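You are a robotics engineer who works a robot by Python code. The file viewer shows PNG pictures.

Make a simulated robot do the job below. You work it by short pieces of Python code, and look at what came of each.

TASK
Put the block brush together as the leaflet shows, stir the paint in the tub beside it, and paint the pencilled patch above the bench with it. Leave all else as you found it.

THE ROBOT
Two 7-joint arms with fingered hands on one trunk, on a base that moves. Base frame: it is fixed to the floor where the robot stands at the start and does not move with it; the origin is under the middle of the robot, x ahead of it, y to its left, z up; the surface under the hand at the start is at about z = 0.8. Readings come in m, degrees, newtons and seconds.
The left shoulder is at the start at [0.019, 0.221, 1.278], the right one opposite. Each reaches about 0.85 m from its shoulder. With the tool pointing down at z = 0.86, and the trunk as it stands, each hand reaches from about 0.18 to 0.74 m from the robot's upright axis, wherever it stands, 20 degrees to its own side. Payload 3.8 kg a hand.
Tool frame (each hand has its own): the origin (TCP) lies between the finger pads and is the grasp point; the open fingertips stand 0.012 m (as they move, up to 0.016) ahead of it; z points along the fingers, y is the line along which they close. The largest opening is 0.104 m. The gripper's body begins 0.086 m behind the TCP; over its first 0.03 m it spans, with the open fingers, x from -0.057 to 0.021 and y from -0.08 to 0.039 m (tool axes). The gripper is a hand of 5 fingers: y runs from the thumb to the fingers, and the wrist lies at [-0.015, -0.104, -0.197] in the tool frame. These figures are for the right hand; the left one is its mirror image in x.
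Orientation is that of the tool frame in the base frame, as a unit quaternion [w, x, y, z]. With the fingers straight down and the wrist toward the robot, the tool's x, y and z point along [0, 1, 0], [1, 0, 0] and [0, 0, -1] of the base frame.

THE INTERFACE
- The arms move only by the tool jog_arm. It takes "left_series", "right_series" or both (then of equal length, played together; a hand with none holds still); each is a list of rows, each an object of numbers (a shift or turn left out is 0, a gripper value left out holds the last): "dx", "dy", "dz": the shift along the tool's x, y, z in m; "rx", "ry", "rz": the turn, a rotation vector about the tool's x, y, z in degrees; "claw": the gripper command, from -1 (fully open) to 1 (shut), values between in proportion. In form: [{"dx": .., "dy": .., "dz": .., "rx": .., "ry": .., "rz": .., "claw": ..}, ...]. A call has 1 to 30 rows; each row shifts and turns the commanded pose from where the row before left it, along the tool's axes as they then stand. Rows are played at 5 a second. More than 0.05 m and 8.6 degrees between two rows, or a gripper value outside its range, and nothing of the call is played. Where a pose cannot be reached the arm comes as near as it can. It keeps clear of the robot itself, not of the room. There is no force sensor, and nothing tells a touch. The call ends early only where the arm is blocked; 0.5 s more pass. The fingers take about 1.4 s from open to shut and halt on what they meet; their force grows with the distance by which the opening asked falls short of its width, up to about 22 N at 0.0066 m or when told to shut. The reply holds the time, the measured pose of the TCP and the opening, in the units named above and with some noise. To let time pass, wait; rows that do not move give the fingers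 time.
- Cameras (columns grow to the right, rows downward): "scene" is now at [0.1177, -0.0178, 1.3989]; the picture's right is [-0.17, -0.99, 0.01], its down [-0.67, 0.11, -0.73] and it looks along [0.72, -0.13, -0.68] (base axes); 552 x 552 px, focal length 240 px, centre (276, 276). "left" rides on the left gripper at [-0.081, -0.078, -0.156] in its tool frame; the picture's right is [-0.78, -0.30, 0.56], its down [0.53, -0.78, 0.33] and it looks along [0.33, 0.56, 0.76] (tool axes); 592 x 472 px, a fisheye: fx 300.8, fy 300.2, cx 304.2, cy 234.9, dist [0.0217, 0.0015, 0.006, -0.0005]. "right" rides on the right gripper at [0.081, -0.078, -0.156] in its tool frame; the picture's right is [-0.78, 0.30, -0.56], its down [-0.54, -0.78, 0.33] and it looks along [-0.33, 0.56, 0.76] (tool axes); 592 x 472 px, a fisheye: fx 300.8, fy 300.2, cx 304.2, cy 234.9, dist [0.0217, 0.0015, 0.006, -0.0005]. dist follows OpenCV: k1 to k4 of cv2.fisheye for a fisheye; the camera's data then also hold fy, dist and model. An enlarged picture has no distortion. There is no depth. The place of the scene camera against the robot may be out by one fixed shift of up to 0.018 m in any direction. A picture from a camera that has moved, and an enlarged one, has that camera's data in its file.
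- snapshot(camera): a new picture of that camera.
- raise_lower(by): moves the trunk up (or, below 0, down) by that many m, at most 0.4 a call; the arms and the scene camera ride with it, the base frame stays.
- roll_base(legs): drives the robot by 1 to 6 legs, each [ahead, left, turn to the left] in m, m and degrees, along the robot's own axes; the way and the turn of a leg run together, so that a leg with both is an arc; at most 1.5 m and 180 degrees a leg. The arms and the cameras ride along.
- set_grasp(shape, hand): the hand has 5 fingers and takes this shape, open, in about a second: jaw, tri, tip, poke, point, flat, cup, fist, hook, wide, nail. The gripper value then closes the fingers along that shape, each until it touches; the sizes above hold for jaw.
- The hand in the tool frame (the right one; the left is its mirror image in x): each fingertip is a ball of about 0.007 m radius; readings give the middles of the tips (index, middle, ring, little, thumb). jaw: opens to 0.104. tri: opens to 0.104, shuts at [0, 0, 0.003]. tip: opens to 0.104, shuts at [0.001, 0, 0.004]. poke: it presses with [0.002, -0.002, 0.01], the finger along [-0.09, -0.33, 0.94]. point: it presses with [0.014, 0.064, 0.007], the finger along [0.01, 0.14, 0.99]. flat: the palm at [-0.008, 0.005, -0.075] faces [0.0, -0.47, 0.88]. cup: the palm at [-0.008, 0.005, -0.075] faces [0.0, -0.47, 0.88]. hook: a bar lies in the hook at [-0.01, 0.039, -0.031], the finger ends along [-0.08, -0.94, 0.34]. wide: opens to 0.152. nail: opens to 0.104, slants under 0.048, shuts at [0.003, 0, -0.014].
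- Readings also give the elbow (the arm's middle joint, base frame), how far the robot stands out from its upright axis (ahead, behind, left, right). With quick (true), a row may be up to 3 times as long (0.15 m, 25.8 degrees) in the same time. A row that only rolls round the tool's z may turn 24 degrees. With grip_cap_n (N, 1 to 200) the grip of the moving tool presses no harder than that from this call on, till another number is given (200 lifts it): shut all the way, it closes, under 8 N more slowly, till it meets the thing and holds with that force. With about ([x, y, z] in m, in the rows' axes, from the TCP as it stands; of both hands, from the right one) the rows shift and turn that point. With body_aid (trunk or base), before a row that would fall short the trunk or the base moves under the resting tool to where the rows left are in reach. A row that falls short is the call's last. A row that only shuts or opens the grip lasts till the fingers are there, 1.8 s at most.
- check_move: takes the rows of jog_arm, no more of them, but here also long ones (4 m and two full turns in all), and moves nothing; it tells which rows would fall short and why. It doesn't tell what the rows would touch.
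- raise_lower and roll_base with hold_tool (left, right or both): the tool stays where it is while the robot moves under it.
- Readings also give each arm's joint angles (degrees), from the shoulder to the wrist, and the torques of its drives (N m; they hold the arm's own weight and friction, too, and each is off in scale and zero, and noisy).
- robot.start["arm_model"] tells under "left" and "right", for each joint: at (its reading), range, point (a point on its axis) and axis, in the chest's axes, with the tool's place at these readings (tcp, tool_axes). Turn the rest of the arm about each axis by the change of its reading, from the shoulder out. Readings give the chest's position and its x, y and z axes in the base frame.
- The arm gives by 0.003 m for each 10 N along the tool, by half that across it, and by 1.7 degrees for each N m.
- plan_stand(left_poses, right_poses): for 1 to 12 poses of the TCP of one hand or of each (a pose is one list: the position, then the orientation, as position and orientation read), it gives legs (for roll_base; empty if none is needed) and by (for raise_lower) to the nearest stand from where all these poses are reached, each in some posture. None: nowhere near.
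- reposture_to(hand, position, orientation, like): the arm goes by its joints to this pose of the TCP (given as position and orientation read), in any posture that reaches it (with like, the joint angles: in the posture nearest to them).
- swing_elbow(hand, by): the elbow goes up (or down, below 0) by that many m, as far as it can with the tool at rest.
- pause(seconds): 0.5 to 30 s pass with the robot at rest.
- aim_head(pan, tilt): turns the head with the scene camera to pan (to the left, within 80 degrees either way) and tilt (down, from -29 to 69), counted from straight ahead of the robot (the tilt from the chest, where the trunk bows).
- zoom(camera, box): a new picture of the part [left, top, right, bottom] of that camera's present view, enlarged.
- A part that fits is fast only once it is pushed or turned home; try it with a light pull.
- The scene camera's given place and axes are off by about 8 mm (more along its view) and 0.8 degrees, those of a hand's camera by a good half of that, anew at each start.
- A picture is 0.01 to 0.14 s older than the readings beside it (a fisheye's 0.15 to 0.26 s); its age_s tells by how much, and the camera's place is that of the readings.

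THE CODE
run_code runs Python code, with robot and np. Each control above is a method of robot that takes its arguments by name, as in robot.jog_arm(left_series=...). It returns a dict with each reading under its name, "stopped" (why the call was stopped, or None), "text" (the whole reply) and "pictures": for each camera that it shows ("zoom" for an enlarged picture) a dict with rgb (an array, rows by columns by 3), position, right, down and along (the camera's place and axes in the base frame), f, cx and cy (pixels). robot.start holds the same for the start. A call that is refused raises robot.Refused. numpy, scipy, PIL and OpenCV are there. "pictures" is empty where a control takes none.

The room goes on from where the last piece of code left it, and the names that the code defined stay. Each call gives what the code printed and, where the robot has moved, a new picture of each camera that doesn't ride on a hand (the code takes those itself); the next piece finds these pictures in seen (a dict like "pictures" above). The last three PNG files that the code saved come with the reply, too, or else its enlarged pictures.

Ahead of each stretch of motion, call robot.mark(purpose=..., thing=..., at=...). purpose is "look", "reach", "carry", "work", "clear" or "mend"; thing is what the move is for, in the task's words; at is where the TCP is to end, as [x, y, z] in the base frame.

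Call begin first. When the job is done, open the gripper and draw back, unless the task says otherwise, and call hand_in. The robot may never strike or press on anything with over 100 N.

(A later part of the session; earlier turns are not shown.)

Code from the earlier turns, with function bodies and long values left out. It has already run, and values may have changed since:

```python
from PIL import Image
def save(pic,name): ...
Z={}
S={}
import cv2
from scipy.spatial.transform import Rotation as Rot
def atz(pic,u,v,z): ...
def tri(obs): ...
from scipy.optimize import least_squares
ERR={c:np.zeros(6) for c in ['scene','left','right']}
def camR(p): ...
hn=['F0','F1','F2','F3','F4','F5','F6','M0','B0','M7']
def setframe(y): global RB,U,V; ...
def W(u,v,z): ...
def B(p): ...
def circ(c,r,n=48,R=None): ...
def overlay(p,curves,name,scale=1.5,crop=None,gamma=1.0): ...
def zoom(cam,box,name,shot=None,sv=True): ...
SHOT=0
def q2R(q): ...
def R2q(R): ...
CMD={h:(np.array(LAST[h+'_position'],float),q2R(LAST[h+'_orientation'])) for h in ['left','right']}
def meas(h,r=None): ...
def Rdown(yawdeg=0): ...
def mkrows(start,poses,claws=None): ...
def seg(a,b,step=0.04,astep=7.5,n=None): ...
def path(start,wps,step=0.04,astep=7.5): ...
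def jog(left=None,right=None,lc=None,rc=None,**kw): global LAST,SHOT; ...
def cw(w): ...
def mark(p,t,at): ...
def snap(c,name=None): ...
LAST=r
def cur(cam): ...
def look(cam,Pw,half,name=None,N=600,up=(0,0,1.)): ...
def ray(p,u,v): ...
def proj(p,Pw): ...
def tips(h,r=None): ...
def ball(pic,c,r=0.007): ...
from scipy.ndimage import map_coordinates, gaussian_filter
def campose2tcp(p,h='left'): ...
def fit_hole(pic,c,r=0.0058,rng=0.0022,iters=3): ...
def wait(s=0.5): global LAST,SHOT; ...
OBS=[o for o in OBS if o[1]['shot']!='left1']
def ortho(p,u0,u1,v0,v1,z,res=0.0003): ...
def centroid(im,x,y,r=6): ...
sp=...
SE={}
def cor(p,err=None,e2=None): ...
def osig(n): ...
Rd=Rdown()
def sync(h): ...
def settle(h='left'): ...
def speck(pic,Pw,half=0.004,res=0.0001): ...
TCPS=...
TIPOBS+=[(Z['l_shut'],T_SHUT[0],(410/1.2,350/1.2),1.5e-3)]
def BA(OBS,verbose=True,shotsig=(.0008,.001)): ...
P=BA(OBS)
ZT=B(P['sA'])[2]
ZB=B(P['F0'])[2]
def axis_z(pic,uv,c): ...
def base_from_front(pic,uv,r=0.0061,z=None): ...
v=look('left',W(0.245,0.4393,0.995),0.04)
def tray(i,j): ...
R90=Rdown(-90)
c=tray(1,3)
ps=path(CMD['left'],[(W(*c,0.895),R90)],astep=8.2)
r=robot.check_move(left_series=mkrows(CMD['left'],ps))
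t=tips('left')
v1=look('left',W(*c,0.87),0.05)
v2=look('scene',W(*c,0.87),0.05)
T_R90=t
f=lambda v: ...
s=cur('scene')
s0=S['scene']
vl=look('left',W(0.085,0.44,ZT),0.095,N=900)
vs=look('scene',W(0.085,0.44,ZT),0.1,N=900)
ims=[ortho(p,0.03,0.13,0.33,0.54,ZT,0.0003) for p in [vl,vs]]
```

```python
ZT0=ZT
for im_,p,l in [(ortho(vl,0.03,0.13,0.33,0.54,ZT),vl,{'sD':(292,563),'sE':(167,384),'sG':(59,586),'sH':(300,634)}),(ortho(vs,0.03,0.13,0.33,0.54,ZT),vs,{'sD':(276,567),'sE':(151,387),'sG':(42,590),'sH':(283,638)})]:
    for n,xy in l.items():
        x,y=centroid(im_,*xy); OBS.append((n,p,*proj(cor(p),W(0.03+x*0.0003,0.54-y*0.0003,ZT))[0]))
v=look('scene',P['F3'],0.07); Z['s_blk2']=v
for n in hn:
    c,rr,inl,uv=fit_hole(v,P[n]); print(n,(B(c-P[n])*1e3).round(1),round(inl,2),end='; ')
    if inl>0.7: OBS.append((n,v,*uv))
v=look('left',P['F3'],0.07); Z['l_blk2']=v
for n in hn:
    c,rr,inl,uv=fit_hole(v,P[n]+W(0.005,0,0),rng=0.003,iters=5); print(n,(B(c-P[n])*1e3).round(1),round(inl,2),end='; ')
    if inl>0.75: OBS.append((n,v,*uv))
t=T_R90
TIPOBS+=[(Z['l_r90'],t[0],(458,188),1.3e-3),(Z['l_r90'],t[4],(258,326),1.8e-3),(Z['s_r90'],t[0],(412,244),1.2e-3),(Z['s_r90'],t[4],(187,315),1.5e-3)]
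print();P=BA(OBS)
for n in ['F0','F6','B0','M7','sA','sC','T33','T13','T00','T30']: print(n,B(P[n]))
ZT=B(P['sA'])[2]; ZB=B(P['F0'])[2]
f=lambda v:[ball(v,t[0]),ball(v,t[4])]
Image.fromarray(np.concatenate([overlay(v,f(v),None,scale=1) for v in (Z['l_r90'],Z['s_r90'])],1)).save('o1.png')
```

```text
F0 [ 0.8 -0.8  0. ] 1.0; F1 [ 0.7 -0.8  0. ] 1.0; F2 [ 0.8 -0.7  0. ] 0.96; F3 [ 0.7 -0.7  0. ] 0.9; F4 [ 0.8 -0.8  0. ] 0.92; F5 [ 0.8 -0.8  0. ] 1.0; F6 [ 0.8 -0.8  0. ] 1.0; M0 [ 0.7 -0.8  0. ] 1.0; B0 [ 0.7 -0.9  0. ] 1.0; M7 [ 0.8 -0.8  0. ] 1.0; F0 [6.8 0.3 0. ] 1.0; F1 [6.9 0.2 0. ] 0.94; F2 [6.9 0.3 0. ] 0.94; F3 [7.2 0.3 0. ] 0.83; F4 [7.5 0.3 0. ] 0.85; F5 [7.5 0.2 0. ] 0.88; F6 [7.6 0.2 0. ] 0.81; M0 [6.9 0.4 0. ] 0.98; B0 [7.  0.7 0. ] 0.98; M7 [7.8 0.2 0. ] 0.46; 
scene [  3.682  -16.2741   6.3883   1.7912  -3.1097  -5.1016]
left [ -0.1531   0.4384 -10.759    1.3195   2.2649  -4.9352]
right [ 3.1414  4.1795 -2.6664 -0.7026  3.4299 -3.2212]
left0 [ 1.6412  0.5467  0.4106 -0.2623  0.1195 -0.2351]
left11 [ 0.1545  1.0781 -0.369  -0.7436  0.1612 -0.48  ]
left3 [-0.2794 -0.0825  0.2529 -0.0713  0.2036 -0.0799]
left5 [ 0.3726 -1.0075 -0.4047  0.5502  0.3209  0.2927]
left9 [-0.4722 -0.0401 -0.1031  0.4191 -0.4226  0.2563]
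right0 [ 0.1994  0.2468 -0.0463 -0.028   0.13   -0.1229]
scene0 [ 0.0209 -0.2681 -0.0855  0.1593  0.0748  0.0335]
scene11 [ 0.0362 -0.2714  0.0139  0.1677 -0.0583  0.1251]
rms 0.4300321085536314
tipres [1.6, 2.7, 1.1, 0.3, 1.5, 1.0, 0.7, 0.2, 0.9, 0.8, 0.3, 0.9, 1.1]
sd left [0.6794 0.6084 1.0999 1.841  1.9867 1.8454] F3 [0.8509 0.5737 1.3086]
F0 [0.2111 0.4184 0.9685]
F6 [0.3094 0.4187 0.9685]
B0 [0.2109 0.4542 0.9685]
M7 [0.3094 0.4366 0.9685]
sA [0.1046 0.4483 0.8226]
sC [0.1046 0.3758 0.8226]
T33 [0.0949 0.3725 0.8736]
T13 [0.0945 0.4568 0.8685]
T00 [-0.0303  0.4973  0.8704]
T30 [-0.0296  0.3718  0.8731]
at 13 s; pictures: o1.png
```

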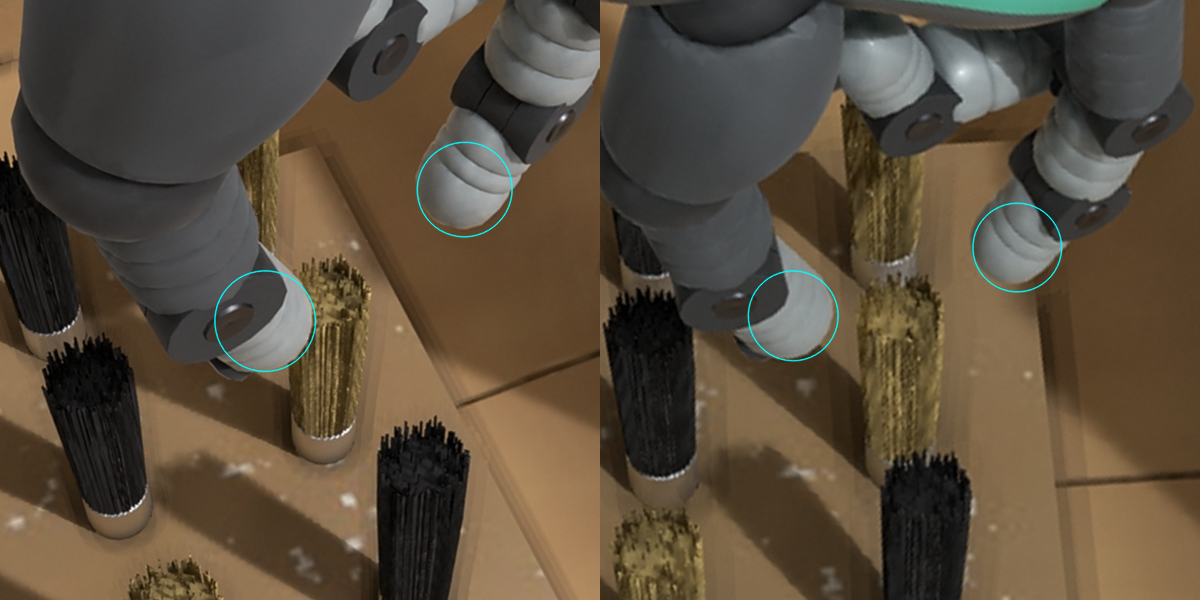

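```python
AM=robot.start['arm_model']
def chest(r=None):
    r=r or LAST; return np.array(r['chest position'],float),np.array(r['chest axes'],float).T
def fk(h,q,ch=None):
    m=AM[h]; R=np.eye(3); t=np.zeros(3); pts=[];axs=[]
    for i in range(7):
        p=np.array(m['point'][i]); a=np.array(m['axis'][i]); a=a/np.linalg.norm(a)
        pts.append(R@p+t); axs.append(R@a)
        Ri=Rot.from_rotvec(a*np.radians(q[i]-m['at'][i])).as_matrix()
        t=R@(p-Ri@p)+t; R=R@Ri
    tcp=R@np.array(m['tcp'])+t; Rt=R@np.array(m['tool_axes']).T
    cp,cR=ch or chest()
    return cR@tcp+cp,cR@Rt,np.array(pts)@cR.T+cp,np.array(axs)@cR.T
print(fk('left',LAST['left_joint angles'])[:2],meas('left'))
def ik(h,q,p,R,ch=None,it=30,w=None):
    q=np.array(q,float); rng=np.array(AM[h]['range'])
    for _ in range(it):
        tp,tR,pts,axs=fk(h,q,ch); U_,_,Vt=np.linalg.svd(tR); tR=U_@Vt
        e=np.concatenate([p-tp,0.3*Rot.from_matrix(R@tR.T).as_rotvec()])
        if np.linalg.norm(e)<1e-4: break
        J=np.concatenate([np.cross(axs,tp-pts).T,0.3*axs.T]); dq=J.T@np.linalg.solve(J@J.T+1e-4*np.eye(6),e)
        q=np.clip(q+np.clip(np.degrees(dq),-10,10),rng[:,0]+2,rng[:,1]-2)
    return q,np.linalg.norm(e)
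def follow(h,q,poses,ch=None):
    qs=[]
    for p,R in poses:
        q,e=ik(h,q,p,R,ch); qs.append((q,e))
    return qs
q0=[16.6,14.6,-46.2,122.8,-14.2,-107.7,62.8]
qs=follow('left',q0,seg((W(0.0904,0.3796,0.9497),Rd),meas('left'),n=10)); print(qs[-1],LAST['left_joint angles'])
print([B(x) for x in fk('left',LAST['left_joint angles'])[2]])
# rack post from the scene picture: right edge of the post
s=cor(cur('scene'))
print('foot',B(atz(s,196,494,0)),B(atz(s,188,498,0)),B(atz(s,198,486,0)))
overlay(cur('scene'),[np.array([W(u,v_,z) for z in np.linspace(0,1.2,20)]) for u,v_ in [(-0.16,0.40)]],'o1',scale=1.5);
for z in (0.25,0.35): print('base front',z,B(atz(s,290,492,z)),atz(s,290,492,z),atz(s,345,520,z))
```

```text
(array([0.446 , 0.0762, 0.9073]), array([[ 0.7724,  0.6351,  0.001 ],
       [ 0.6351, -0.7724,  0.0053],
       [ 0.0041, -0.0035, -1.    ]])) (array([0.4466, 0.0761, 0.9064]), array([[ 0.7726,  0.6348, -0.0001],
       [ 0.6348, -0.7726,  0.0063],
       [ 0.0039, -0.005 , -1.    ]]))
(array([ 27.2608,  36.5331, -41.6359, 107.4295,  48.2782, -64.0267,  -6.8397]), np.float64(1.5998425048220723e-05)) [27.2, 36.7, -41.6, 107.7, 48.3, -64.0, -6.7]
[array([-0.134 ,  0.0731,  1.2779]), array([-0.1981,  0.0986,  1.2779]), array([-0.2356,  0.1459,  1.2145]), array([-0.2993,  0.2739,  1.0652]), array([-0.2097,  0.336 ,  1.0639]), array([-0.0092,  0.4245,  1.1049]), array([0.0222, 0.4347, 1.0609])]
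foot [-0.153   0.3974  0.    ] [-0.1864  0.4025  0.    ] [-0.1374  0.4188  0.    ]
base front 0.25 [0.178  0.1787 0.25  ] [ 0.2318 -0.0993  0.25  ] [ 0.1325 -0.2686  0.25  ]
base front 0.35 [0.1688 0.1731 0.35  ] [ 0.2232 -0.0929  0.35  ] [ 0.1325 -0.2475  0.35  ]
at 13 s; pictures: o1.png
```

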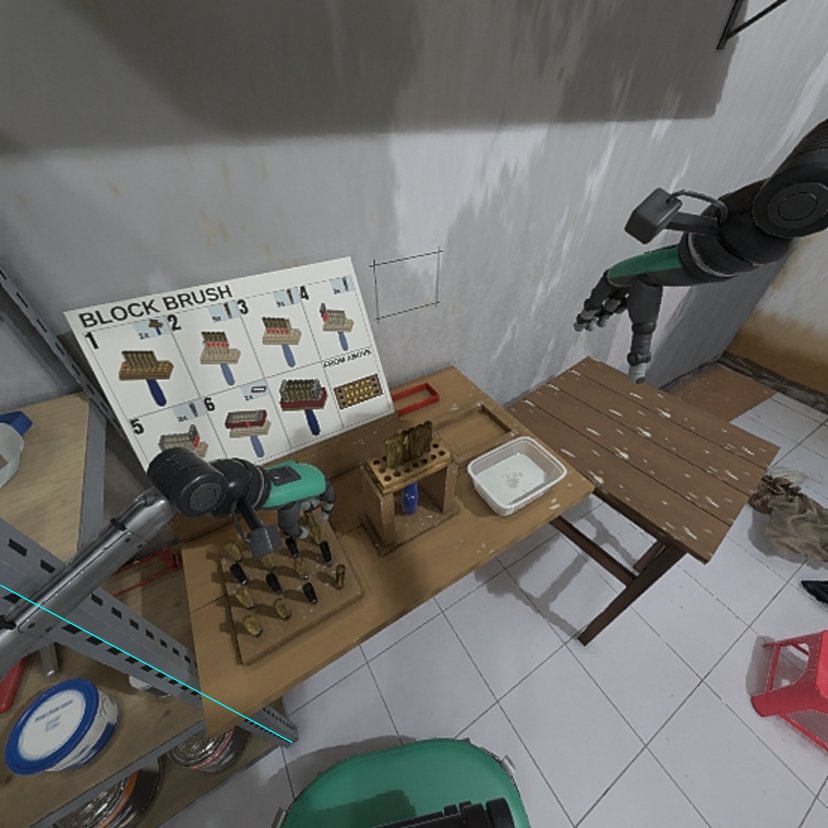

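```python
POST=np.array([-0.155,0.40])
def postdist(pts):
    b=pts@RB; d=1
    for a,c in [(b[1],b[3]),(b[3],b[4]),(b[4],b[5])]:
        s=np.linspace(0,1,15)[:,None]; L=(a+(c-a)*s)[:,:2]
        dx=np.maximum(L[:,0]-POST[0],0); dy=np.maximum(POST[1]-L[:,1],0); d=min(d,np.hypot(dx,dy).min())
    return d
def chest_at(u0,v0,hd,dz=0):
    Rz=Rot.from_euler('z',hd,degrees=True).as_matrix()
    return W(u0,v0,0)+Rz@np.array([-0.019,-0.001,1.279+dz]),Rz@Rot.from_euler('y',1.8,degrees=True).as_matrix()
def simbase(h,q,u0,v0,hd,dz=0):
    b0=B([-0.002,0,0]); md=1
    for s in np.linspace(0,1,15):
        ch=chest_at(b0[0]+(u0-b0[0])*s,b0[1]+(v0-b0[1])*s,hd*s,dz*s); q,e=ik(h,q,*meas(h),ch); md=min(md,postdist(fk(h,q,ch)[2]))
    return q,ch,md
def simpath(h,q,start,wps,ch,show=True):
    for w in wps:
        ps=seg(start,w); start=w; md=1;me=0
        for p,R in ps:
            q,e=ik(h,q,p,R,ch); md=min(md,postdist(fk(h,q,ch)[2])); me=max(me,e)
        if show: print('  ',B(w[0]).round(3),q.round(0),'post %.3f err %.4f'%(md,me),'elbow',B(fk(h,q,ch)[2][3]).round(2))
    return q
for u0,v0,hd,dz in [(0.2,0.0,21.7,0),(0.2,0.0,21.7,0.08),(0.2,0.06,10,0.05)]:
    q,ch,md=simbase('left',LAST['left_joint angles'],u0,v0,hd,dz); print(u0,v0,hd,dz,q.round(0),md)
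    R30=Rdown(-30)
    q=simpath('left',q,meas('left'),[(W(0.094,0.457,0.87),R30),(W(0.1,0.45,1.0),R30),(W(0.226,0.454,1.11),R90),(W(0.226,0.454,1.02),R90),(W(0.15,0.454,1.06),R30),(W(-0.03,0.497,0.87),R30),(W(-0.03,0.37,0.87),R30),(W(0.1,0.42,1.0),Rd),(W(0.31,0.42,1.11),Rd),(W(0.31,0.42,1.02),Rd)],ch)
```

```text
0.2 0.0 21.7 0 [ 31.  41. -41. 101.  70. -67. -37.] 0.036434411131793146
   [0.094 0.457 0.87 ] [ 20.  36. -39. 108.  31. -61.  14.] post 0.106 err 0.0000 elbow [-0.18  0.12  1.05]
   [0.1  0.45 1.  ] [ 29.  37. -34. 121.  39. -80.  18.] post 0.147 err 0.0000 elbow [-0.18  0.15  1.07]
   [0.226 0.454 1.11 ] [ 59.  16. -41.  93.  76. -93. -32.] post 0.123 err 0.0000 elbow [-0.08  0.27  1.14]
   [0.226 0.454 1.02 ] [ 50.  18. -45.  92.  71. -85. -38.] post 0.136 err 0.0000 elbow [-0.09  0.25  1.1 ]
   [0.15  0.454 1.06 ] [ 42.  29. -39. 119.  39. -90.  25.] post 0.134 err 0.0000 elbow [-0.15  0.21  1.09]
   [-0.03   0.497  0.87 ] [ 20.  47. -32.  98.  52. -53.  -4.] post 0.048 err 0.0000 elbow [-0.22  0.11  1.09]
   [-0.03  0.37  0.87] [ -7.  66. -22. 123.  43. -43.  14.] post 0.061 err 0.0000 elbow [-0.28  0.03  1.15]
   [0.1  0.42 1.  ] [ 24.  30. -37. 129.  13. -98.  46.] post 0.145 err 0.0001 elbow [-0.15  0.14  1.04]
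   [0.31 0.42 1.11] [  57.   -4.  -57.  103.   14. -113.   63.] post 0.204 err 0.0180 elbow [0.03 0.27 1.13]
   [0.31 0.42 1.02] [  49.    1.  -64.  102.   10. -106.   66.] post 0.220 err 0.0000 elbow [0.   0.24 1.09]
0.2 0.0 21.7 0.08 [ 28.  37. -45.  91.  69. -58. -45.] 0.036434411131793146
   [0.094 0.457 0.87 ] [ 15.  31. -40.  96.  27. -50.   9.] post 0.112 err 0.0000 elbow [-0.15  0.1   1.11]
   [0.1  0.45 1.  ] [ 20.  35. -35. 115.  32. -70.  14.] post 0.160 err 0.0000 elbow [-0.17  0.12  1.13]
   [0.226 0.454 1.11 ] [ 51.  18. -44.  92.  72. -86. -37.] post 0.134 err 0.0000 elbow [-0.09  0.25  1.19]
   [0.226 0.454 1.02 ] [ 44.  18. -47.  87.  68. -77. -45.] post 0.144 err 0.0000 elbow [-0.09  0.22  1.16]
   [0.15  0.454 1.06 ] [ 31.  29. -40. 116.  31. -80.  21.] post 0.147 err 0.0000 elbow [-0.15  0.17  1.14]
   [-0.03   0.497  0.87 ] [ 19.  42. -36.  86.  51. -43. -10.] post 0.050 err 0.0000 elbow [-0.2   0.11  1.15]
   [-0.03  0.37  0.87] [ -6.  56. -28. 111.  38. -37.   7.] post 0.062 err 0.0000 elbow [-0.25  0.02  1.18]
   [0.1  0.42 1.  ] [ 10.  23. -33. 122.   1. -86.  40.] post 0.145 err 0.0001 elbow [-0.12  0.08  1.09]
   [0.31 0.42 1.11] [  33.  -10.  -50.  103.  -12. -107.   47.] post 0.248 err 0.0000 elbow [0.06 0.18 1.12]
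   [0.31 0.42 1.02] [ 26.  -5. -54.  98. -14. -94.  52.] post 0.304 err 0.0000 elbow [0.03 0.15 1.1 ]
0.2 0.06 10 0.05 [  7.  62. -35. 117.  67. -46. -27.] 0.036434411131793146
   [0.094 0.457 0.87 ] [ -8.  47. -27. 120.  18. -52.  27.] post 0.077 err 0.0000 elbow [-0.21  0.16  1.12]
   [0.1  0.45 1.  ] [ -3.  53. -18. 138.  30. -70.  31.] post 0.125 err 0.0000 elbow [-0.23  0.18  1.14]
   [0.226 0.454 1.11 ] [ 41.  36. -35. 118.  74. -87. -21.] post 0.072 err 0.0000 elbow [-0.13  0.33  1.15]
   [0.226 0.454 1.02 ] [ 31.  37. -39. 115.  67. -77. -29.] post 0.078 err 0.0000 elbow [-0.14  0.29  1.13]
   [0.15  0.454 1.06 ] [ 17.  46. -29. 139.  32. -86.  35.] post 0.087 err 0.0000 elbow [-0.19  0.24  1.13]
   [-0.03   0.497  0.87 ] [-15.  66. -17. 112.  42. -33.  17.] post 0.037 err 0.0001 elbow [-0.27  0.17  1.2 ]
   [-0.03  0.37  0.87] [-59.  63.   9. 130.  19. -29.  33.] post 0.056 err 0.0001 elbow [-0.29  0.08  1.24]
   [0.1  0.42 1.  ] [ -8.  35. -24. 142.  -1. -93.  50.] post 0.145 err 0.0231 elbow [-0.17  0.14  1.08]
   [0.31 0.42 1.11] [  14.  -19.  -43.  120.  -39. -113.   32.] post 0.202 err 0.0135 elbow [0.12 0.18 1.07]
   [0.31 0.42 1.02] [   5.  -11.  -44.  117.  -36. -100.   40.] post 0.310 err 0.0000 elbow [0.07 0.14 1.05]
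at 13 s; pictures: none, as the robot has not moved
```

```python
G=[]
for pic,l in [(Z['l3_tray'],[('T33',(352,754)),('T13',(599,492)),('T03',(706,379)),('T32',(213,630)),('T22',(343,503)),('T12',(461,388)),('T02',(570,283)),('T31',(85,515)),('T11',(336,291))]),(Z['l5_tray'],[('T13',(559,299)),('T33',(293,609)),('T03',(667,176)),('T22',(261,333))])]:
    for nm,b in l: G.append((int(nm[1]),int(nm[2]),*base_from_front(pic,b)[0]))
G=np.array(G); A=np.c_[np.ones(len(G)),G[:,:2]]; TG=np.linalg.lstsq(A,G[:,2:],rcond=None)[0]; print(TG,np.abs(A@TG-G[:,2:]).max(),ZT,ZB)
def tray(i,j): return np.array([1,i,j])@TG
c=tray(1,3); print(c, base_from_front(Z['l_r90'],(324,464))[0])
R20=Rdown(-20)
ps=path(CMD['left'],[(W(*c,0.895),R20),(W(*c,ZT+0.0485),R20,0.012)],astep=8.2)
print([round(postdist(fk('left',q)[2]),3) for q,e in follow('left',LAST['left_joint angles'],ps)])
mark('reach','light tuft',W(*c,ZT+0.0485))
jog(left=ps); settle()
t=tips('left')
v1=look('left',W(*c,0.858),0.04); v2=look('scene',W(*c,0.858),0.04)
f=lambda v:[(circ(W(*c,ZT),0.0061),(255,0,0)),circ(W(*c,ZT+0.05),0.007),ball(v,t[0]),ball(v,t[4])]
Image.fromarray(np.concatenate([overlay(v,f(v),None,scale=1) for v in (v1,v2)],1)).save('o1.png')
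```

```text
[[-0.0313  0.4975]
 [-0.0003 -0.0421]
 [ 0.0421  0.0006]] 0.000507886908853783 0.8225990555799869 0.9684904839479194
[0.0948 0.4572] [0.0946 0.4566]
[np.float64(0.046), np.float64(0.056), np.float64(0.067), np.float64(0.077), np.float64(0.087), np.float64(0.097), np.float64(0.107), np.float64(0.108), np.float64(0.11)]
left at [0.0936 0.4571 0.8713] err mm [-1.2637 -0.0741  0.2009] deg [-0.05  0.1   0.09] w 0.024 t 15.4
settled [0.0935 0.4573 0.871 ] err [-1.2827  0.1487 -0.0991] [0.1  0.05 0.09] w 0.024 tips [-0.0005, 0.0184, 0.0037] [0.0001, -0.0191, 0.0035] q [17.6, 22.4, -40.9, 107.5, 1.2, -77.8, 46.7]
at 16 s; pictures: scene, o1.png
```

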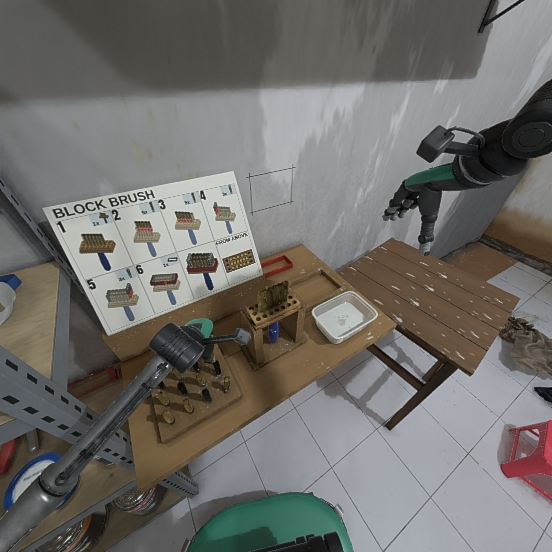

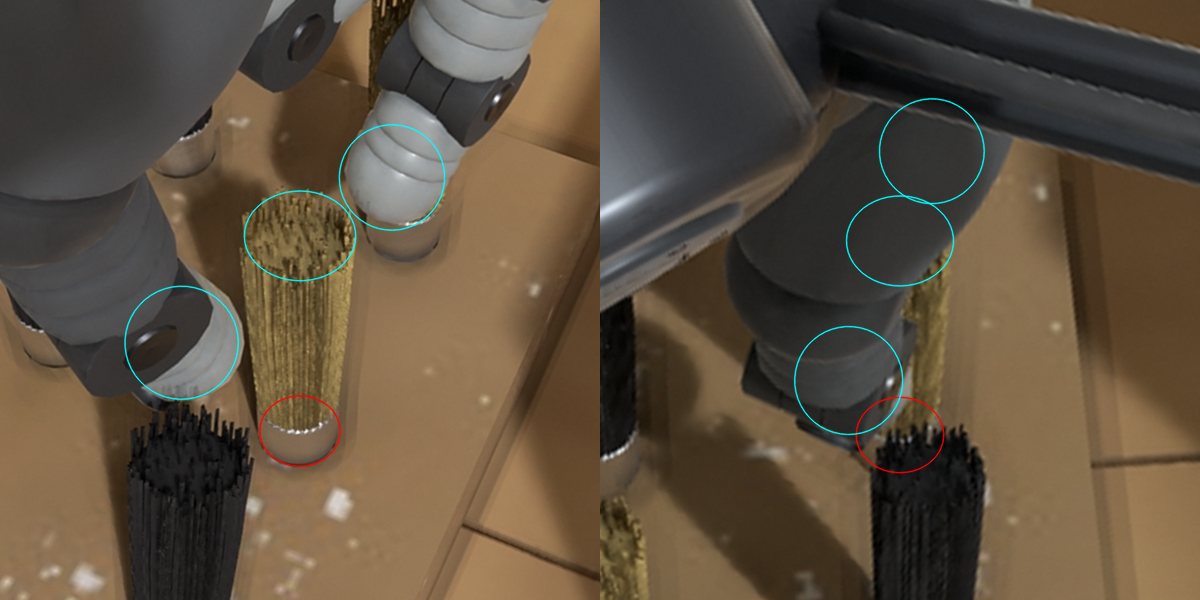

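```python
p0=CMD['left'][0]+W(0.001,0,0)
jog(left=[(p0,R20),(p0,R20)],lc=[None,1.0],grip_cap_n=5); settle()
t=tips('left')
v1=look('left',W(*c,0.858),0.04); Z['grip1']=v1
overlay(v1,f(v1),'o1',scale=1.2);
```

```text
left at [0.0945 0.4586 0.8702] err mm [-1.3567  1.3947 -0.8991] deg [-0.05  0.1   0.09] w 0.0107 t 17.1
settled [0.0945 0.4584 0.8706] err [-1.3007  1.2648 -0.4991] [0.1  0.05 0.09] w 0.0073 tips [-0.001, 0.0113, 0.004] [-0.0005, -0.0128, 0.0028] q [17.8, 22.3, -40.8, 107.3, 1.2, -77.7, 46.6]
at 18 s; pictures: scene, o1.png
```

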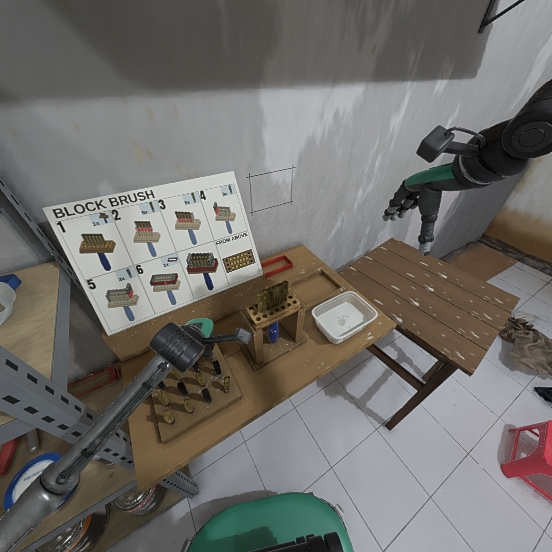

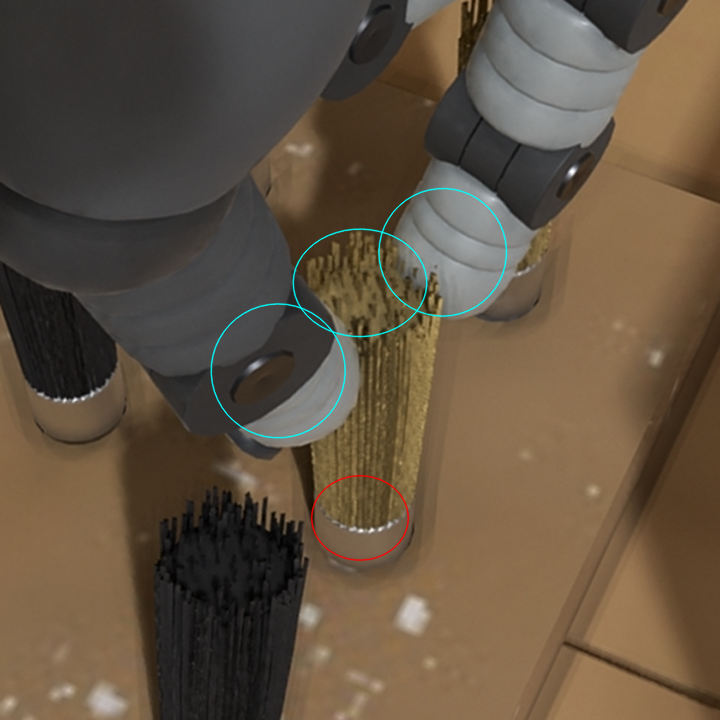

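```python
mark('carry','light tuft',W(0.2275,0.4543,1.02))
p0=CMD['left'][0]
ps=path(CMD['left'],[(p0+[0,0,0.024],R20,0.008),(p0+[0,0,0.10],R20,0.038)])
jog(left=ps); settle()
tcp=meas('left')[0]; t=tips('left')
v1=look('left',tcp-[0,0,0.033],0.04); Z['held1']=v1; v2=look('scene',tcp-[0,0,0.033],0.04)
b=B(tcp)
f=lambda v:[(circ(tcp-[0,0,d],0.0058),(255,0,0)) for d in (0.048,0.060,0.068)]
Image.fromarray(np.concatenate([overlay(v1,f(v1),None,scale=1),v2['rgb']],1)).save('o1.png')
v3=look('left',W(*c,ZT),0.02,'o2')
```

```text
left at [0.0953 0.4574 0.972 ] err mm [-0.5373  0.2078  0.9009] deg [0.1  0.05 0.09] w 0.0076 t 19.1
settled [0.0954 0.4576 0.9717] err [-0.4634  0.3937  0.6009] [-0.05  0.1   0.09] w 0.0076 tips [-0.001, 0.0113, 0.004] [-0.0005, -0.0128, 0.0028] q [24.9, 21.4, -37.4, 117.0, 7.0, -93.5, 43.3]
at 20 s; pictures: scene, o1.png, o2.png
```

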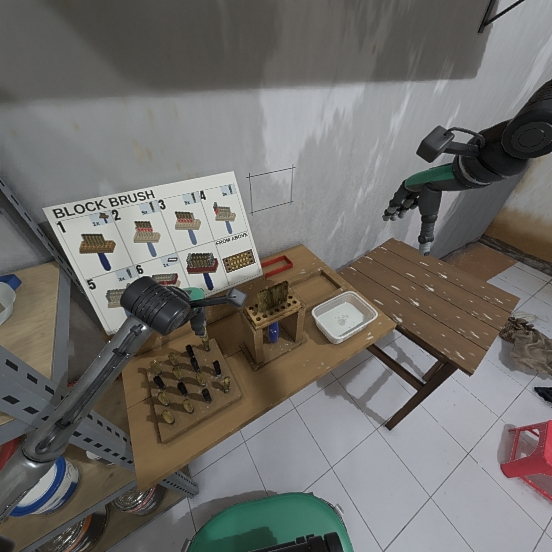

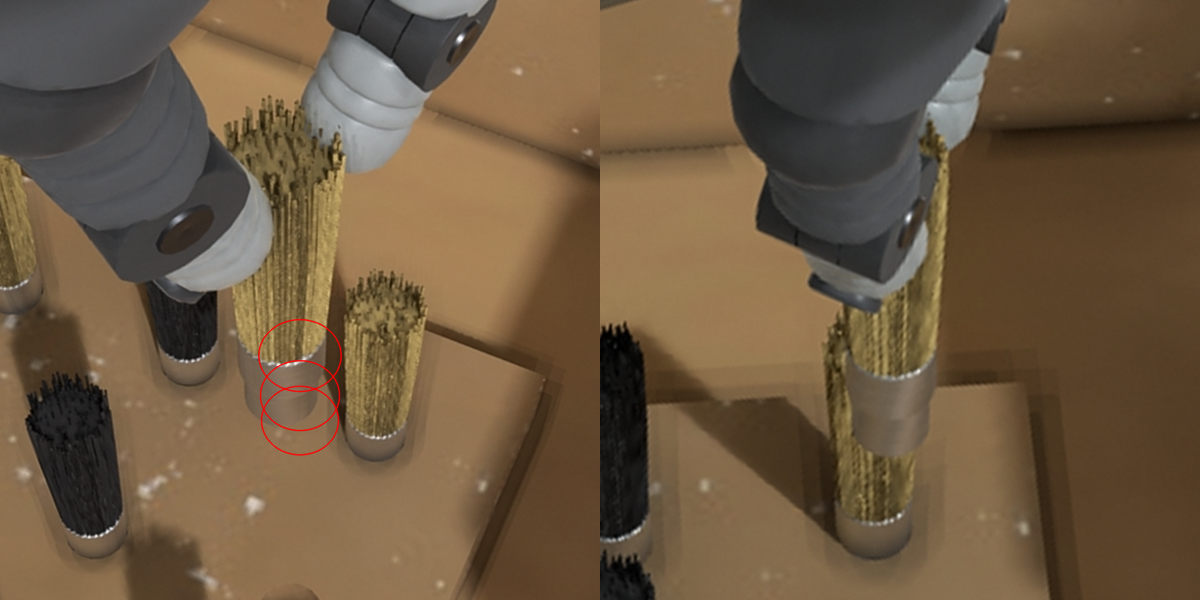

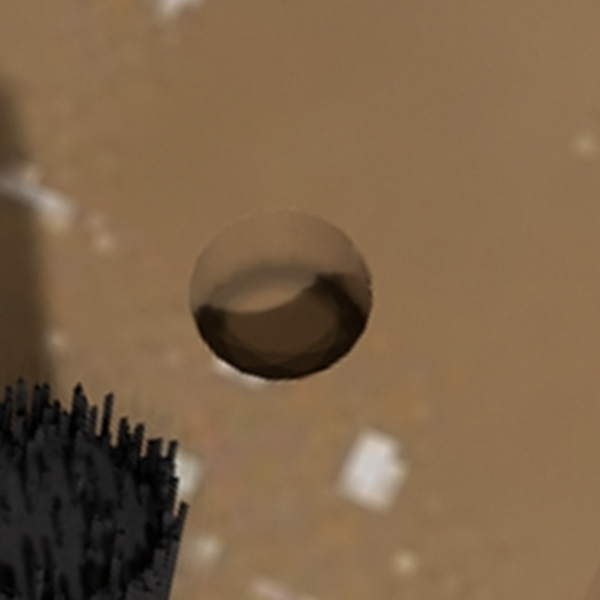

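```python
def do(r):
    global LAST,SHOT
    LAST=r; SHOT+=1
    if r['stopped']: print('STOPPED',r['stopped'])
    return r
r=do(robot.raise_lower(by=0.08))
d=Rot.from_euler('z',-10.85,degrees=True).apply(W(0.2,0,0)-[-0.002,0,0])/0.994
r=do(robot.roll_base(legs=[[float(d[0]),float(d[1]),21.6]]))
wait(); sync('left'); sync('right')
print(LAST['text']); print(B(meas('left')[0]),B(meas('right')[0]))
v1=look('scene',P['F3'],0.08); v2=look('left',P['F3'],0.08)
Image.fromarray(np.concatenate([overlay(v,[circ(P[n],0.0058) for n in hn],None,scale=1) for v in (v1,v2)],1)).save('o1.png')
```

```text
time_s: 23.9
left_position: [0.4743, 0.0583, 1.0515]
left_orientation: [0.001, 0.55, 0.835, 0.0]
left_gripper_width: 0.0074
left_shape: tip
left_fingertips: [[-0.001, 0.0113, 0.004], [0.0082, -0.003, -0.056], [0.0248, -0.0051, -0.0638], [0.0362, -0.006, -0.0691], [-0.0011, -0.0132, 0.0025]]
left_joint angles: [18.0, 12.1, -30.0, 115.2, -0.4, -93.1, 33.4]
left_joint torques: [12.56, -2.05, 3.73, 6.8, -0.45, 0.63, -0.27]
left_elbow: [0.0925, 0.1094, 1.0924]
right_position: [0.6376, -0.3151, 1.2433]
right_orientation: [-0.001, 0.562, 0.827, -0.001]
right_gripper_width: 0.1036
right_shape: jaw
right_fingertips: [[0.0051, 0.0575, 0.0024], [-0.0109, 0.0592, 0.0044], [-0.0277, 0.0593, 0.0001], [-0.0428, 0.0571, -0.0183], [-0.0003, -0.0591, 0.0017]]
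right_joint angles: [-16.4, 114.7, 19.6, 113.9, 89.6, -51.2, 39.5]
right_joint torques: [10.94, 9.54, 8.1, -2.93, -0.38, 0.52, 0.14]
right_elbow: [0.3233, -0.6092, 1.4769]
trunk travel left (down, up): [-0.429, 0.028]
robot x, y, heading: [0.0754, -0.1837, 21.5]
stands out: [0.551, 0.363, 0.331, 0.56]
chest position: [0.0488, -0.1963, 1.3586]
chest axes: [[0.9301, 0.3672, -0.0029], [-0.3672, 0.9301, 0.0004], [0.0028, 0.0007, 1.0]]
head pan, tilt: [-9.6, 40.9]
[0.1211 0.4623 1.0515] [0.5284 0.476  1.2433]
at 24 s; pictures: scene, o1.png
```

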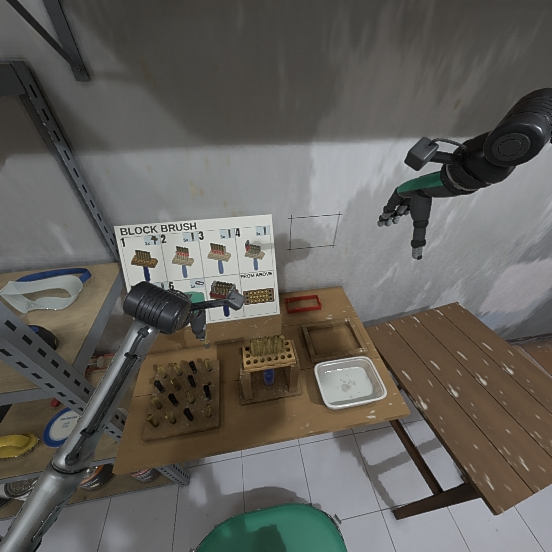

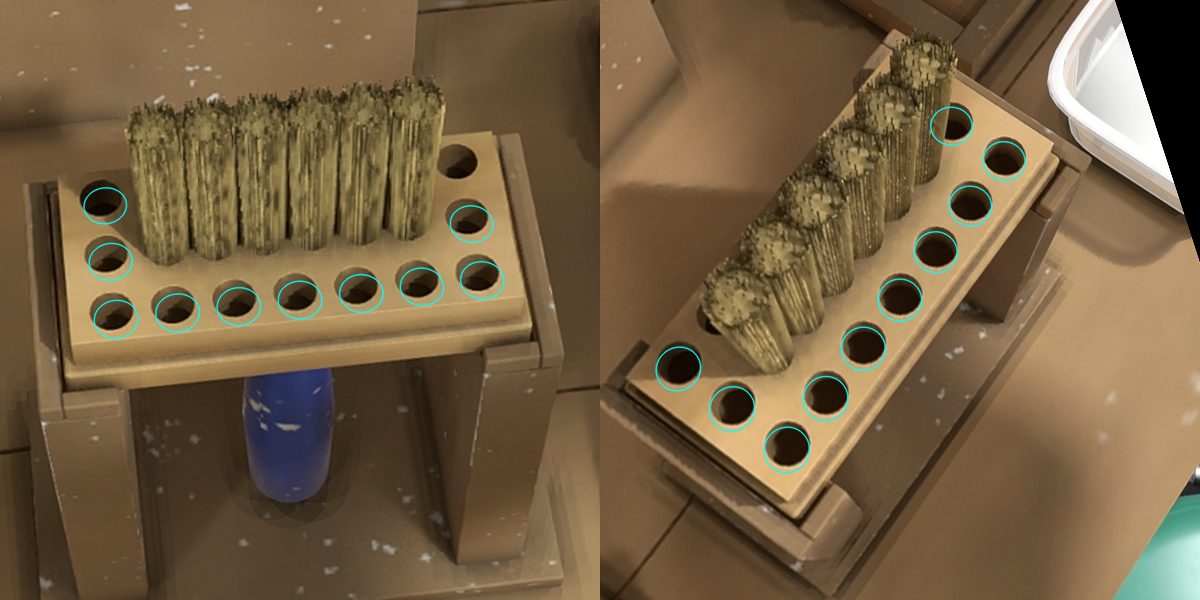

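```python
F0=B(P['F0']); du=(B(P['F6'])-F0)/6; dv=(B(P['B0'])-F0)/2; du[2]=dv[2]=0; print(F0,du,dv)
HOLE={}
for k in range(7): HOLE['F%d'%k]=RB@(F0+k*du); HOLE['B%d'%k]=RB@(F0+k*du+2*dv)
HOLE['M0']=RB@(F0+dv); HOLE['M7']=RB@(F0+dv+6*du)
FILLED=set()
def reg(cam,names=None,verbose=True):
    s=cur(cam); SE[s['shot']]=np.zeros(6)
    v=look(cam,RB@(F0+3*du+dv),0.068,N=760); obs=[]
    names=names or [n for n in HOLE if n not in FILLED]
    for it in range(2):
        obs=[]
        for n in names:
            uv0=proj(cor(v),HOLE[n])[0]
            if not (25<uv0[0]<735 and 25<uv0[1]<735): continue
            c,rr,inl,uv=fit_hole(v,HOLE[n],r=0.00572,rng=0.0028 if it==0 else 0.0012,iters=3 if it==0 else 2)
            if inl>0.68 and abs(rr-0.0057)<0.0003: obs.append((n,uv))
        if not obs: print(cam,'no holes'); return v
        Pw=np.array([HOLE[n] for n,_ in obs]); uv=np.array([u for _,u in obs]); sc_=np.linalg.norm(Pw.mean(0)-v['position'])/v['f']
        def f(x): return np.concatenate([((proj(cor(v,ERR[cam]+np.r_[x[:3]*1e-3,x[3:]*1e-3]),Pw)-uv)*sc_/0.00012).ravel(),x[:3]/1.0,x[3:]/1.2])
        r=least_squares(f,np.zeros(6),loss='soft_l1'); SE[s['shot']]=r.x*1e-3
    if verbose: print('reg',cam,[n for n,_ in obs],'shift',B(camR(v)@r.x[:3]).round(2),'rms mm %.2f'%(np.sqrt(np.mean(r.fun[:-6]**2))*0.12))
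    return v
TUFT=dict(peg=(0.00515,0.0,0.010),fer=(0.006,0.010,0.020))
def tuft_curves(pic,tip,ax):
    o=cor(pic)['position']; d=tip+ax*0.02-o; d-=ax*(d@ax); d/=np.linalg.norm(d); sd=np.cross(ax,d)
    def arc(z,r,a0=75,n=25):
        th=np.radians(np.linspace(-a0,a0,n)); return tip+ax*z+r*(-np.cos(th)[:,None]*d+np.sin(th)[:,None]*sd)
    def side(z0,z1,r0,r1,s,n): 
        k=np.linspace(0,1,n)[:,None]; return tip+ax*(z0+(z1-z0)*k)+s*sd*(r0+(r1-r0)*k)
    C=[(arc(0.020,0.0058,65),'rim'),(arc(0.0008,0.00515,70),'e')]
    for s_ in(-1,1): C+=[(side(0.001,0.008,0.00515,0.00515,s_,8),'e'),(side(0.0105,0.019,0.006,0.006,s_,10),'e'),(side(0.022,0.040,0.0059,0.0066,s_,14),'e')]
    return C
def axis_from(t): a=np.array([t[0],t[1],1.]); return RB@a/np.linalg.norm(a)
def tuft_fit(views,tip0,top=None,zsig=0.002,seedr=0.004):
    pre=[]
    for v in views:
        im=v['rgb'].astype(float); mmpx=np.linalg.norm(tip0-v['position'])/v['f']
        L=[]
        for sg in (0.0005,0.00018):
            s_=sg/mmpx; lg=np.log(im+15); ch=[lg[...,1],2.0*(lg[...,0]-lg[...,2])]
            gx=np.stack([gaussian_filter(c_,s_,order=(0,1))*s_ for c_ in ch],-1); gy=np.stack([gaussian_filter(c_,s_,order=(1,0))*s_ for c_ in ch],-1)
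            wh=gaussian_filter(im[...,2],s_)-gaussian_filter(im[...,2],s_*3.5)
            L.append((gx,gy,wh))
        pre.append((v,cor(v),L))
    def score(x,lv):
        tip=tip0+RB@x[:3]*1e-3; ax=axis_from(x[3:]/50.); tot=0
        for v,q,L in pre:
            gx,gy,wh=L[lv]
            for c,k in tuft_curves(v,tip,ax):
                uv=proj(q,c); co=[uv[:,1],uv[:,0]]
                if k=='rim': tot+=np.sum(np.tanh(map_coordinates(wh,co,order=1,mode='nearest')/(12 if lv==0 else 30)))*1.5
                else:
                    tg=np.gradient(uv,axis=0); n=np.stack([-tg[:,1],tg[:,0]],1); n/=np.linalg.norm(n,axis=1)[:,None]
                    g=np.sqrt(sum((map_coordinates(gx[...,j],co,order=1,mode='nearest')*n[:,0]+map_coordinates(gy[...,j],co,order=1,mode='nearest')*n[:,1])**2 for j in range(2)))
                    tot+=np.sum(np.tanh(g/0.09))
        pen=(x[2]*1e-3/zsig)**2
        if top is not None: pen+=np.sum((B(tip+ax*0.055-top)[:2]/0.0012)**2)
        return -tot+1.0*pen
    from scipy.optimize import minimize
    t0_=np.zeros(2) if top is None else B(top-tip0)[:2]*1e3
    cands=[np.array([a,b,0,(t0_[0]-a)*50/55,(t0_[1]-b)*50/55]) for a in np.arange(-seedr*1e3,seedr*1e3+.1,1) for b in np.arange(-seedr*1e3,seedr*1e3+.1,1)]
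    cands.sort(key=lambda x:score(x,0)); best=None
    for x in cands[:3]:
        for lv,st_ in ((0,0.8),(1,0.3)):
            r=minimize(score,x,args=(lv,),method='Nelder-Mead',options=dict(initial_simplex=np.vstack([x,x+np.eye(5)*st_]),xatol=0.03,fatol=0.05,maxfev=250)); x=r.x
        if best is None or r.fun<best.fun: best=r
    x=best.x; return tip0+RB@x[:3]*1e-3,axis_from(x[3:]/50.),-best.fun
def show_tuft(views,tip,ax,name='o1',extra=[]):
    Image.fromarray(np.concatenate([overlay(v,[c for c,k in tuft_curves(v,tip,ax)]+extra,None,scale=1) for v in views],1)).save(name+'.png')
reg('left');reg('scene')
tcp=meas('left')[0]; t=tips('left'); mid=(t[0]+t[4])/2
views=[look(c_,tcp-[0,0,0.037],0.032) for c_ in ('left','scene')]
import time; t_=time.time()
tip,ax,sc_=tuft_fit(views,tcp-[0,0,0.058],mid); print(B(tip-tcp)*1e3,np.degrees(B(ax)[:2]),sc_,time.time()-t_)
show_tuft(views,tip,ax)
```

```text
[0.2111 0.4184 0.9685] [0.0164 0.0001 0.    ] [-0.0001  0.0179  0.    ]
reg left ['F0', 'B0', 'F1', 'F2', 'F3', 'F4', 'F5', 'F6', 'M0', 'M7'] shift [-1.23 -0.71 -0.05] rms mm 0.02
reg scene ['F0', 'B0', 'F1', 'F2', 'F3', 'F4', 'F5', 'F6', 'B6', 'M0', 'M7'] shift [ 0.78 -1.63 -0.35] rms mm 0.03
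[ -1.3673  -3.3665 -59.0374] [0.4277 0.9418] 172.90100899339586 7.848001003265381
at 24 s; pictures: o1.png
```

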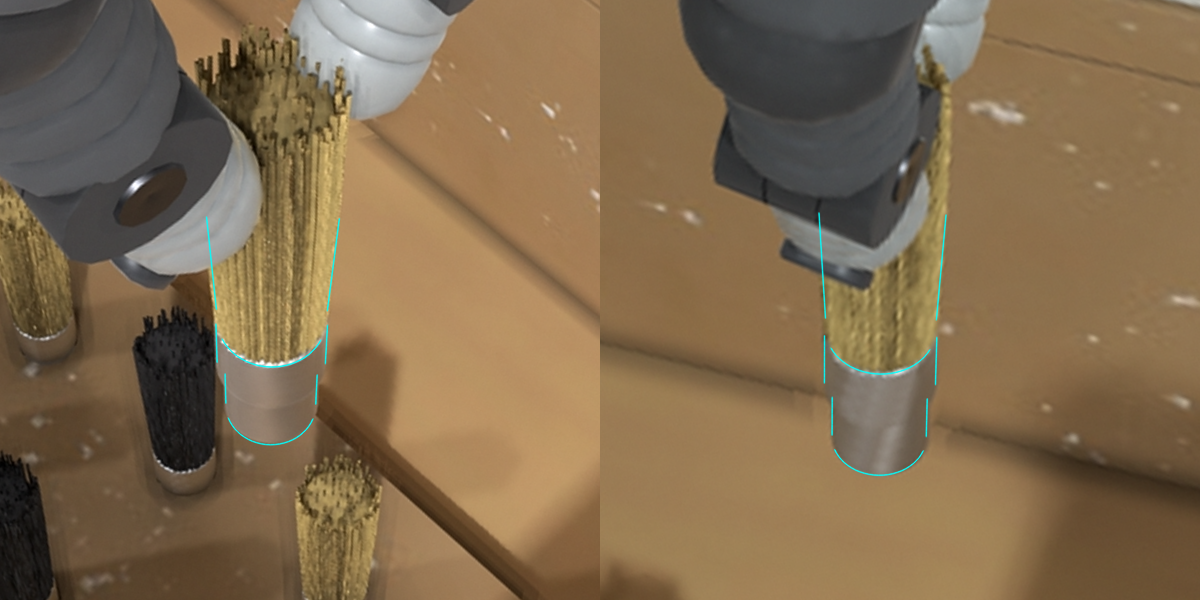

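```python
def campose(cam='left'):
    q=cor(cur(cam)); return q['position'],camR(q)
def hold_set(tip,ax):
    global HOLD
    o,Rc=campose(); p,R=meas('left')
    Rc0=camR(cor(cur('left'),ERR['left']))
    HOLD=dict(tip_c=Rc.T@(tip-o),ax_c=Rc.T@ax)
    HOLD['tip_t']=CT[0]+CT[1]@HOLD['tip_c']; HOLD['ax_t']=CT[1]@HOLD['ax_c']
    print('held: tip in tool',HOLD['tip_t']*1e3,'tilt',np.degrees(HOLD['ax_t'][:2]))
def hold_now():
    o,Rc=campose(); return o+Rc@HOLD['tip_c'],Rc@HOLD['ax_c']
# calibrated camera-in-tool
Rn=Rot.from_rotvec(np.radians([-38.62,-38.46,-143.66])).as_matrix(); pn=np.array([-0.0814,-0.0781,-0.1564])
CT=(pn+Rn@ERR['left'][:3],Rn@Rot.from_rotvec(ERR['left'][3:]).as_matrix())
def upright(R):
    a=R@HOLD['ax_t']; w=np.cross(a,[0,0,1.]); return Rot.from_rotvec(w).as_matrix()@R
def tip_pose(tip,R): return (tip-R@HOLD['tip_t'],R)
def safe(ps,h='left'):
    qs=follow(h,LAST[h+'_joint angles'],ps); d=min(postdist(fk(h,q)[2]) for q,e in qs); e=max(e for q,e in qs)
    print('post %.3f ikerr %.4f'%(d,e),qs[-1][0].round(0)); return d>0.07 and e<0.002
def smooth(wps,start=None,step=0.04,astep=8.2,h='left',cut=0.012):
    """polyline with rounded corners, resampled; each wp=(p,R[,step])"""
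    return path(start or CMD[h],wps,step,astep)
hold_set(tip,ax)
Rp=upright(R90); H=HOLE['B1']
mid_=(W(0.17,0.458,1.105),Rdown(-45))
ps=path(CMD['left'],[mid_,tip_pose(H+[0,0,0.068],Rp),(*tip_pose(H+[0,0,0.015],Rp),0.02)],astep=8.3)
print(len(ps)); assert safe(ps)
jog(left=ps); settle()
reg('left');reg('scene')
tip,ax=hold_now(); print('tip-hole',B(tip-H)*1e3,np.degrees(B(ax)[:2]))
views=[look(c_,tip+[0,0,0.035],0.045) for c_ in ('left','scene')]
show_tuft(views,tip,ax,extra=[(circ(H,0.0057),(255,0,0))])
```

```text
held: tip in tool [-0.4626 -2.2564 58.2443] tilt [-0.3988  0.9173]
15
post 0.174 ikerr 0.0000 [ 37.  10. -35.  86.  59. -87. -49.]
left at [0.2271 0.4546 1.0418] err mm [-1.5127 -0.5655  0.0412] deg [-0.02 -0.05  0.32] w 0.0074 t 27.5
settled [0.227  0.4546 1.0421] err [-1.6057 -0.5286  0.3412] [0.11 0.04 0.32] w 0.0074 tips [-0.001, 0.0113, 0.004] [-0.0001, -0.0132, 0.004] q [39.5, 12.7, -38.4, 86.0, 62.9, -84.6, -46.9]
reg left ['F0', 'B0', 'F1', 'F2', 'F3', 'F4', 'F5', 'F6', 'M0'] shift [-0.87 -0.77 -0.62] rms mm 0.01
reg scene ['F0', 'B0', 'F1', 'F2', 'F3', 'F4', 'F5', 'F6', 'B6', 'M0', 'M7'] shift [ 1.62 -1.5  -0.53] rms mm 0.03
tip-hole [-1.5306 -1.281  14.0461] [0.0796 0.1245]
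at 28 s; pictures: scene, o1.png
```

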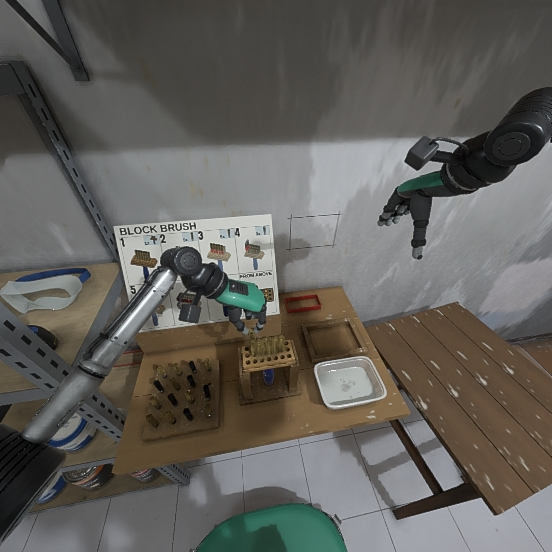

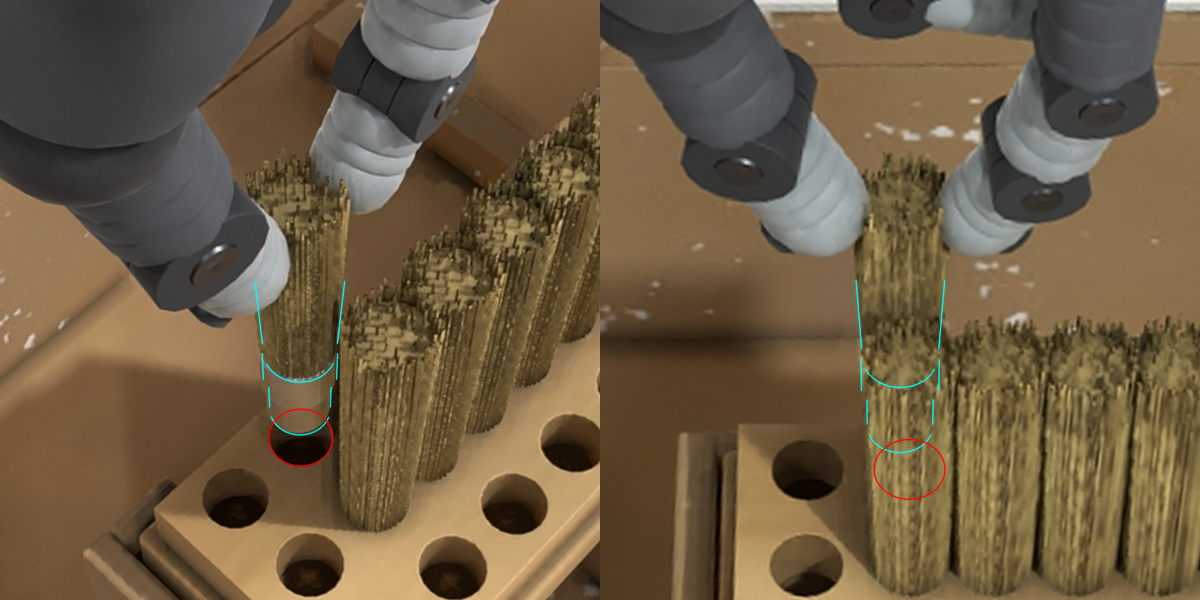

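```python
def tipmove(H,hs,step=0.012):
    tip,ax=hold_now(); p,R=CMD['left']
    return path(CMD['left'],[(p+(H+[0,0,h]-tip),R,step) for h in hs])
ps=tipmove(H,[0.004,0.001,-0.004])
jog(left=ps); settle()
reg('left');reg('scene')
tip,ax=hold_now(); print('tip-hole',B(tip-H)*1e3,np.degrees(B(ax)[:2]))
views=[look(c_,tip+[0,0,0.035],0.045) for c_ in ('left','scene')]
show_tuft(views,tip,ax,extra=[(circ(H,0.0057),(255,0,0))])
```

```text
left at [0.2305 0.4562 1.0233] err mm [ 0.4074 -0.2057 -0.4127] deg [-0.02 -0.05  0.32] w 0.0074 t 28.9
settled [0.2306 0.4562 1.0235] err [ 0.5004 -0.2427 -0.2127] [0.11 0.04 0.32] w 0.0074 tips [-0.001, 0.0113, 0.004] [-0.0001, -0.0132, 0.004] q [38.6, 12.3, -39.1, 83.9, 62.3, -82.6, -48.8]
reg left ['F0', 'B0', 'F1', 'F2', 'F3', 'F4', 'F5', 'F6', 'M0'] shift [ 0.08 -0.54 -0.26] rms mm 0.02
reg scene ['F0', 'B0', 'F1', 'F2', 'F3', 'F4', 'F5', 'F6', 'B6', 'M0', 'M7'] shift [ 1.61 -1.49 -0.57] rms mm 0.03
tip-hole [ 0.6675  0.3222 -4.3774] [0.0296 0.0172]
at 29 s; pictures: scene, o1.png
```

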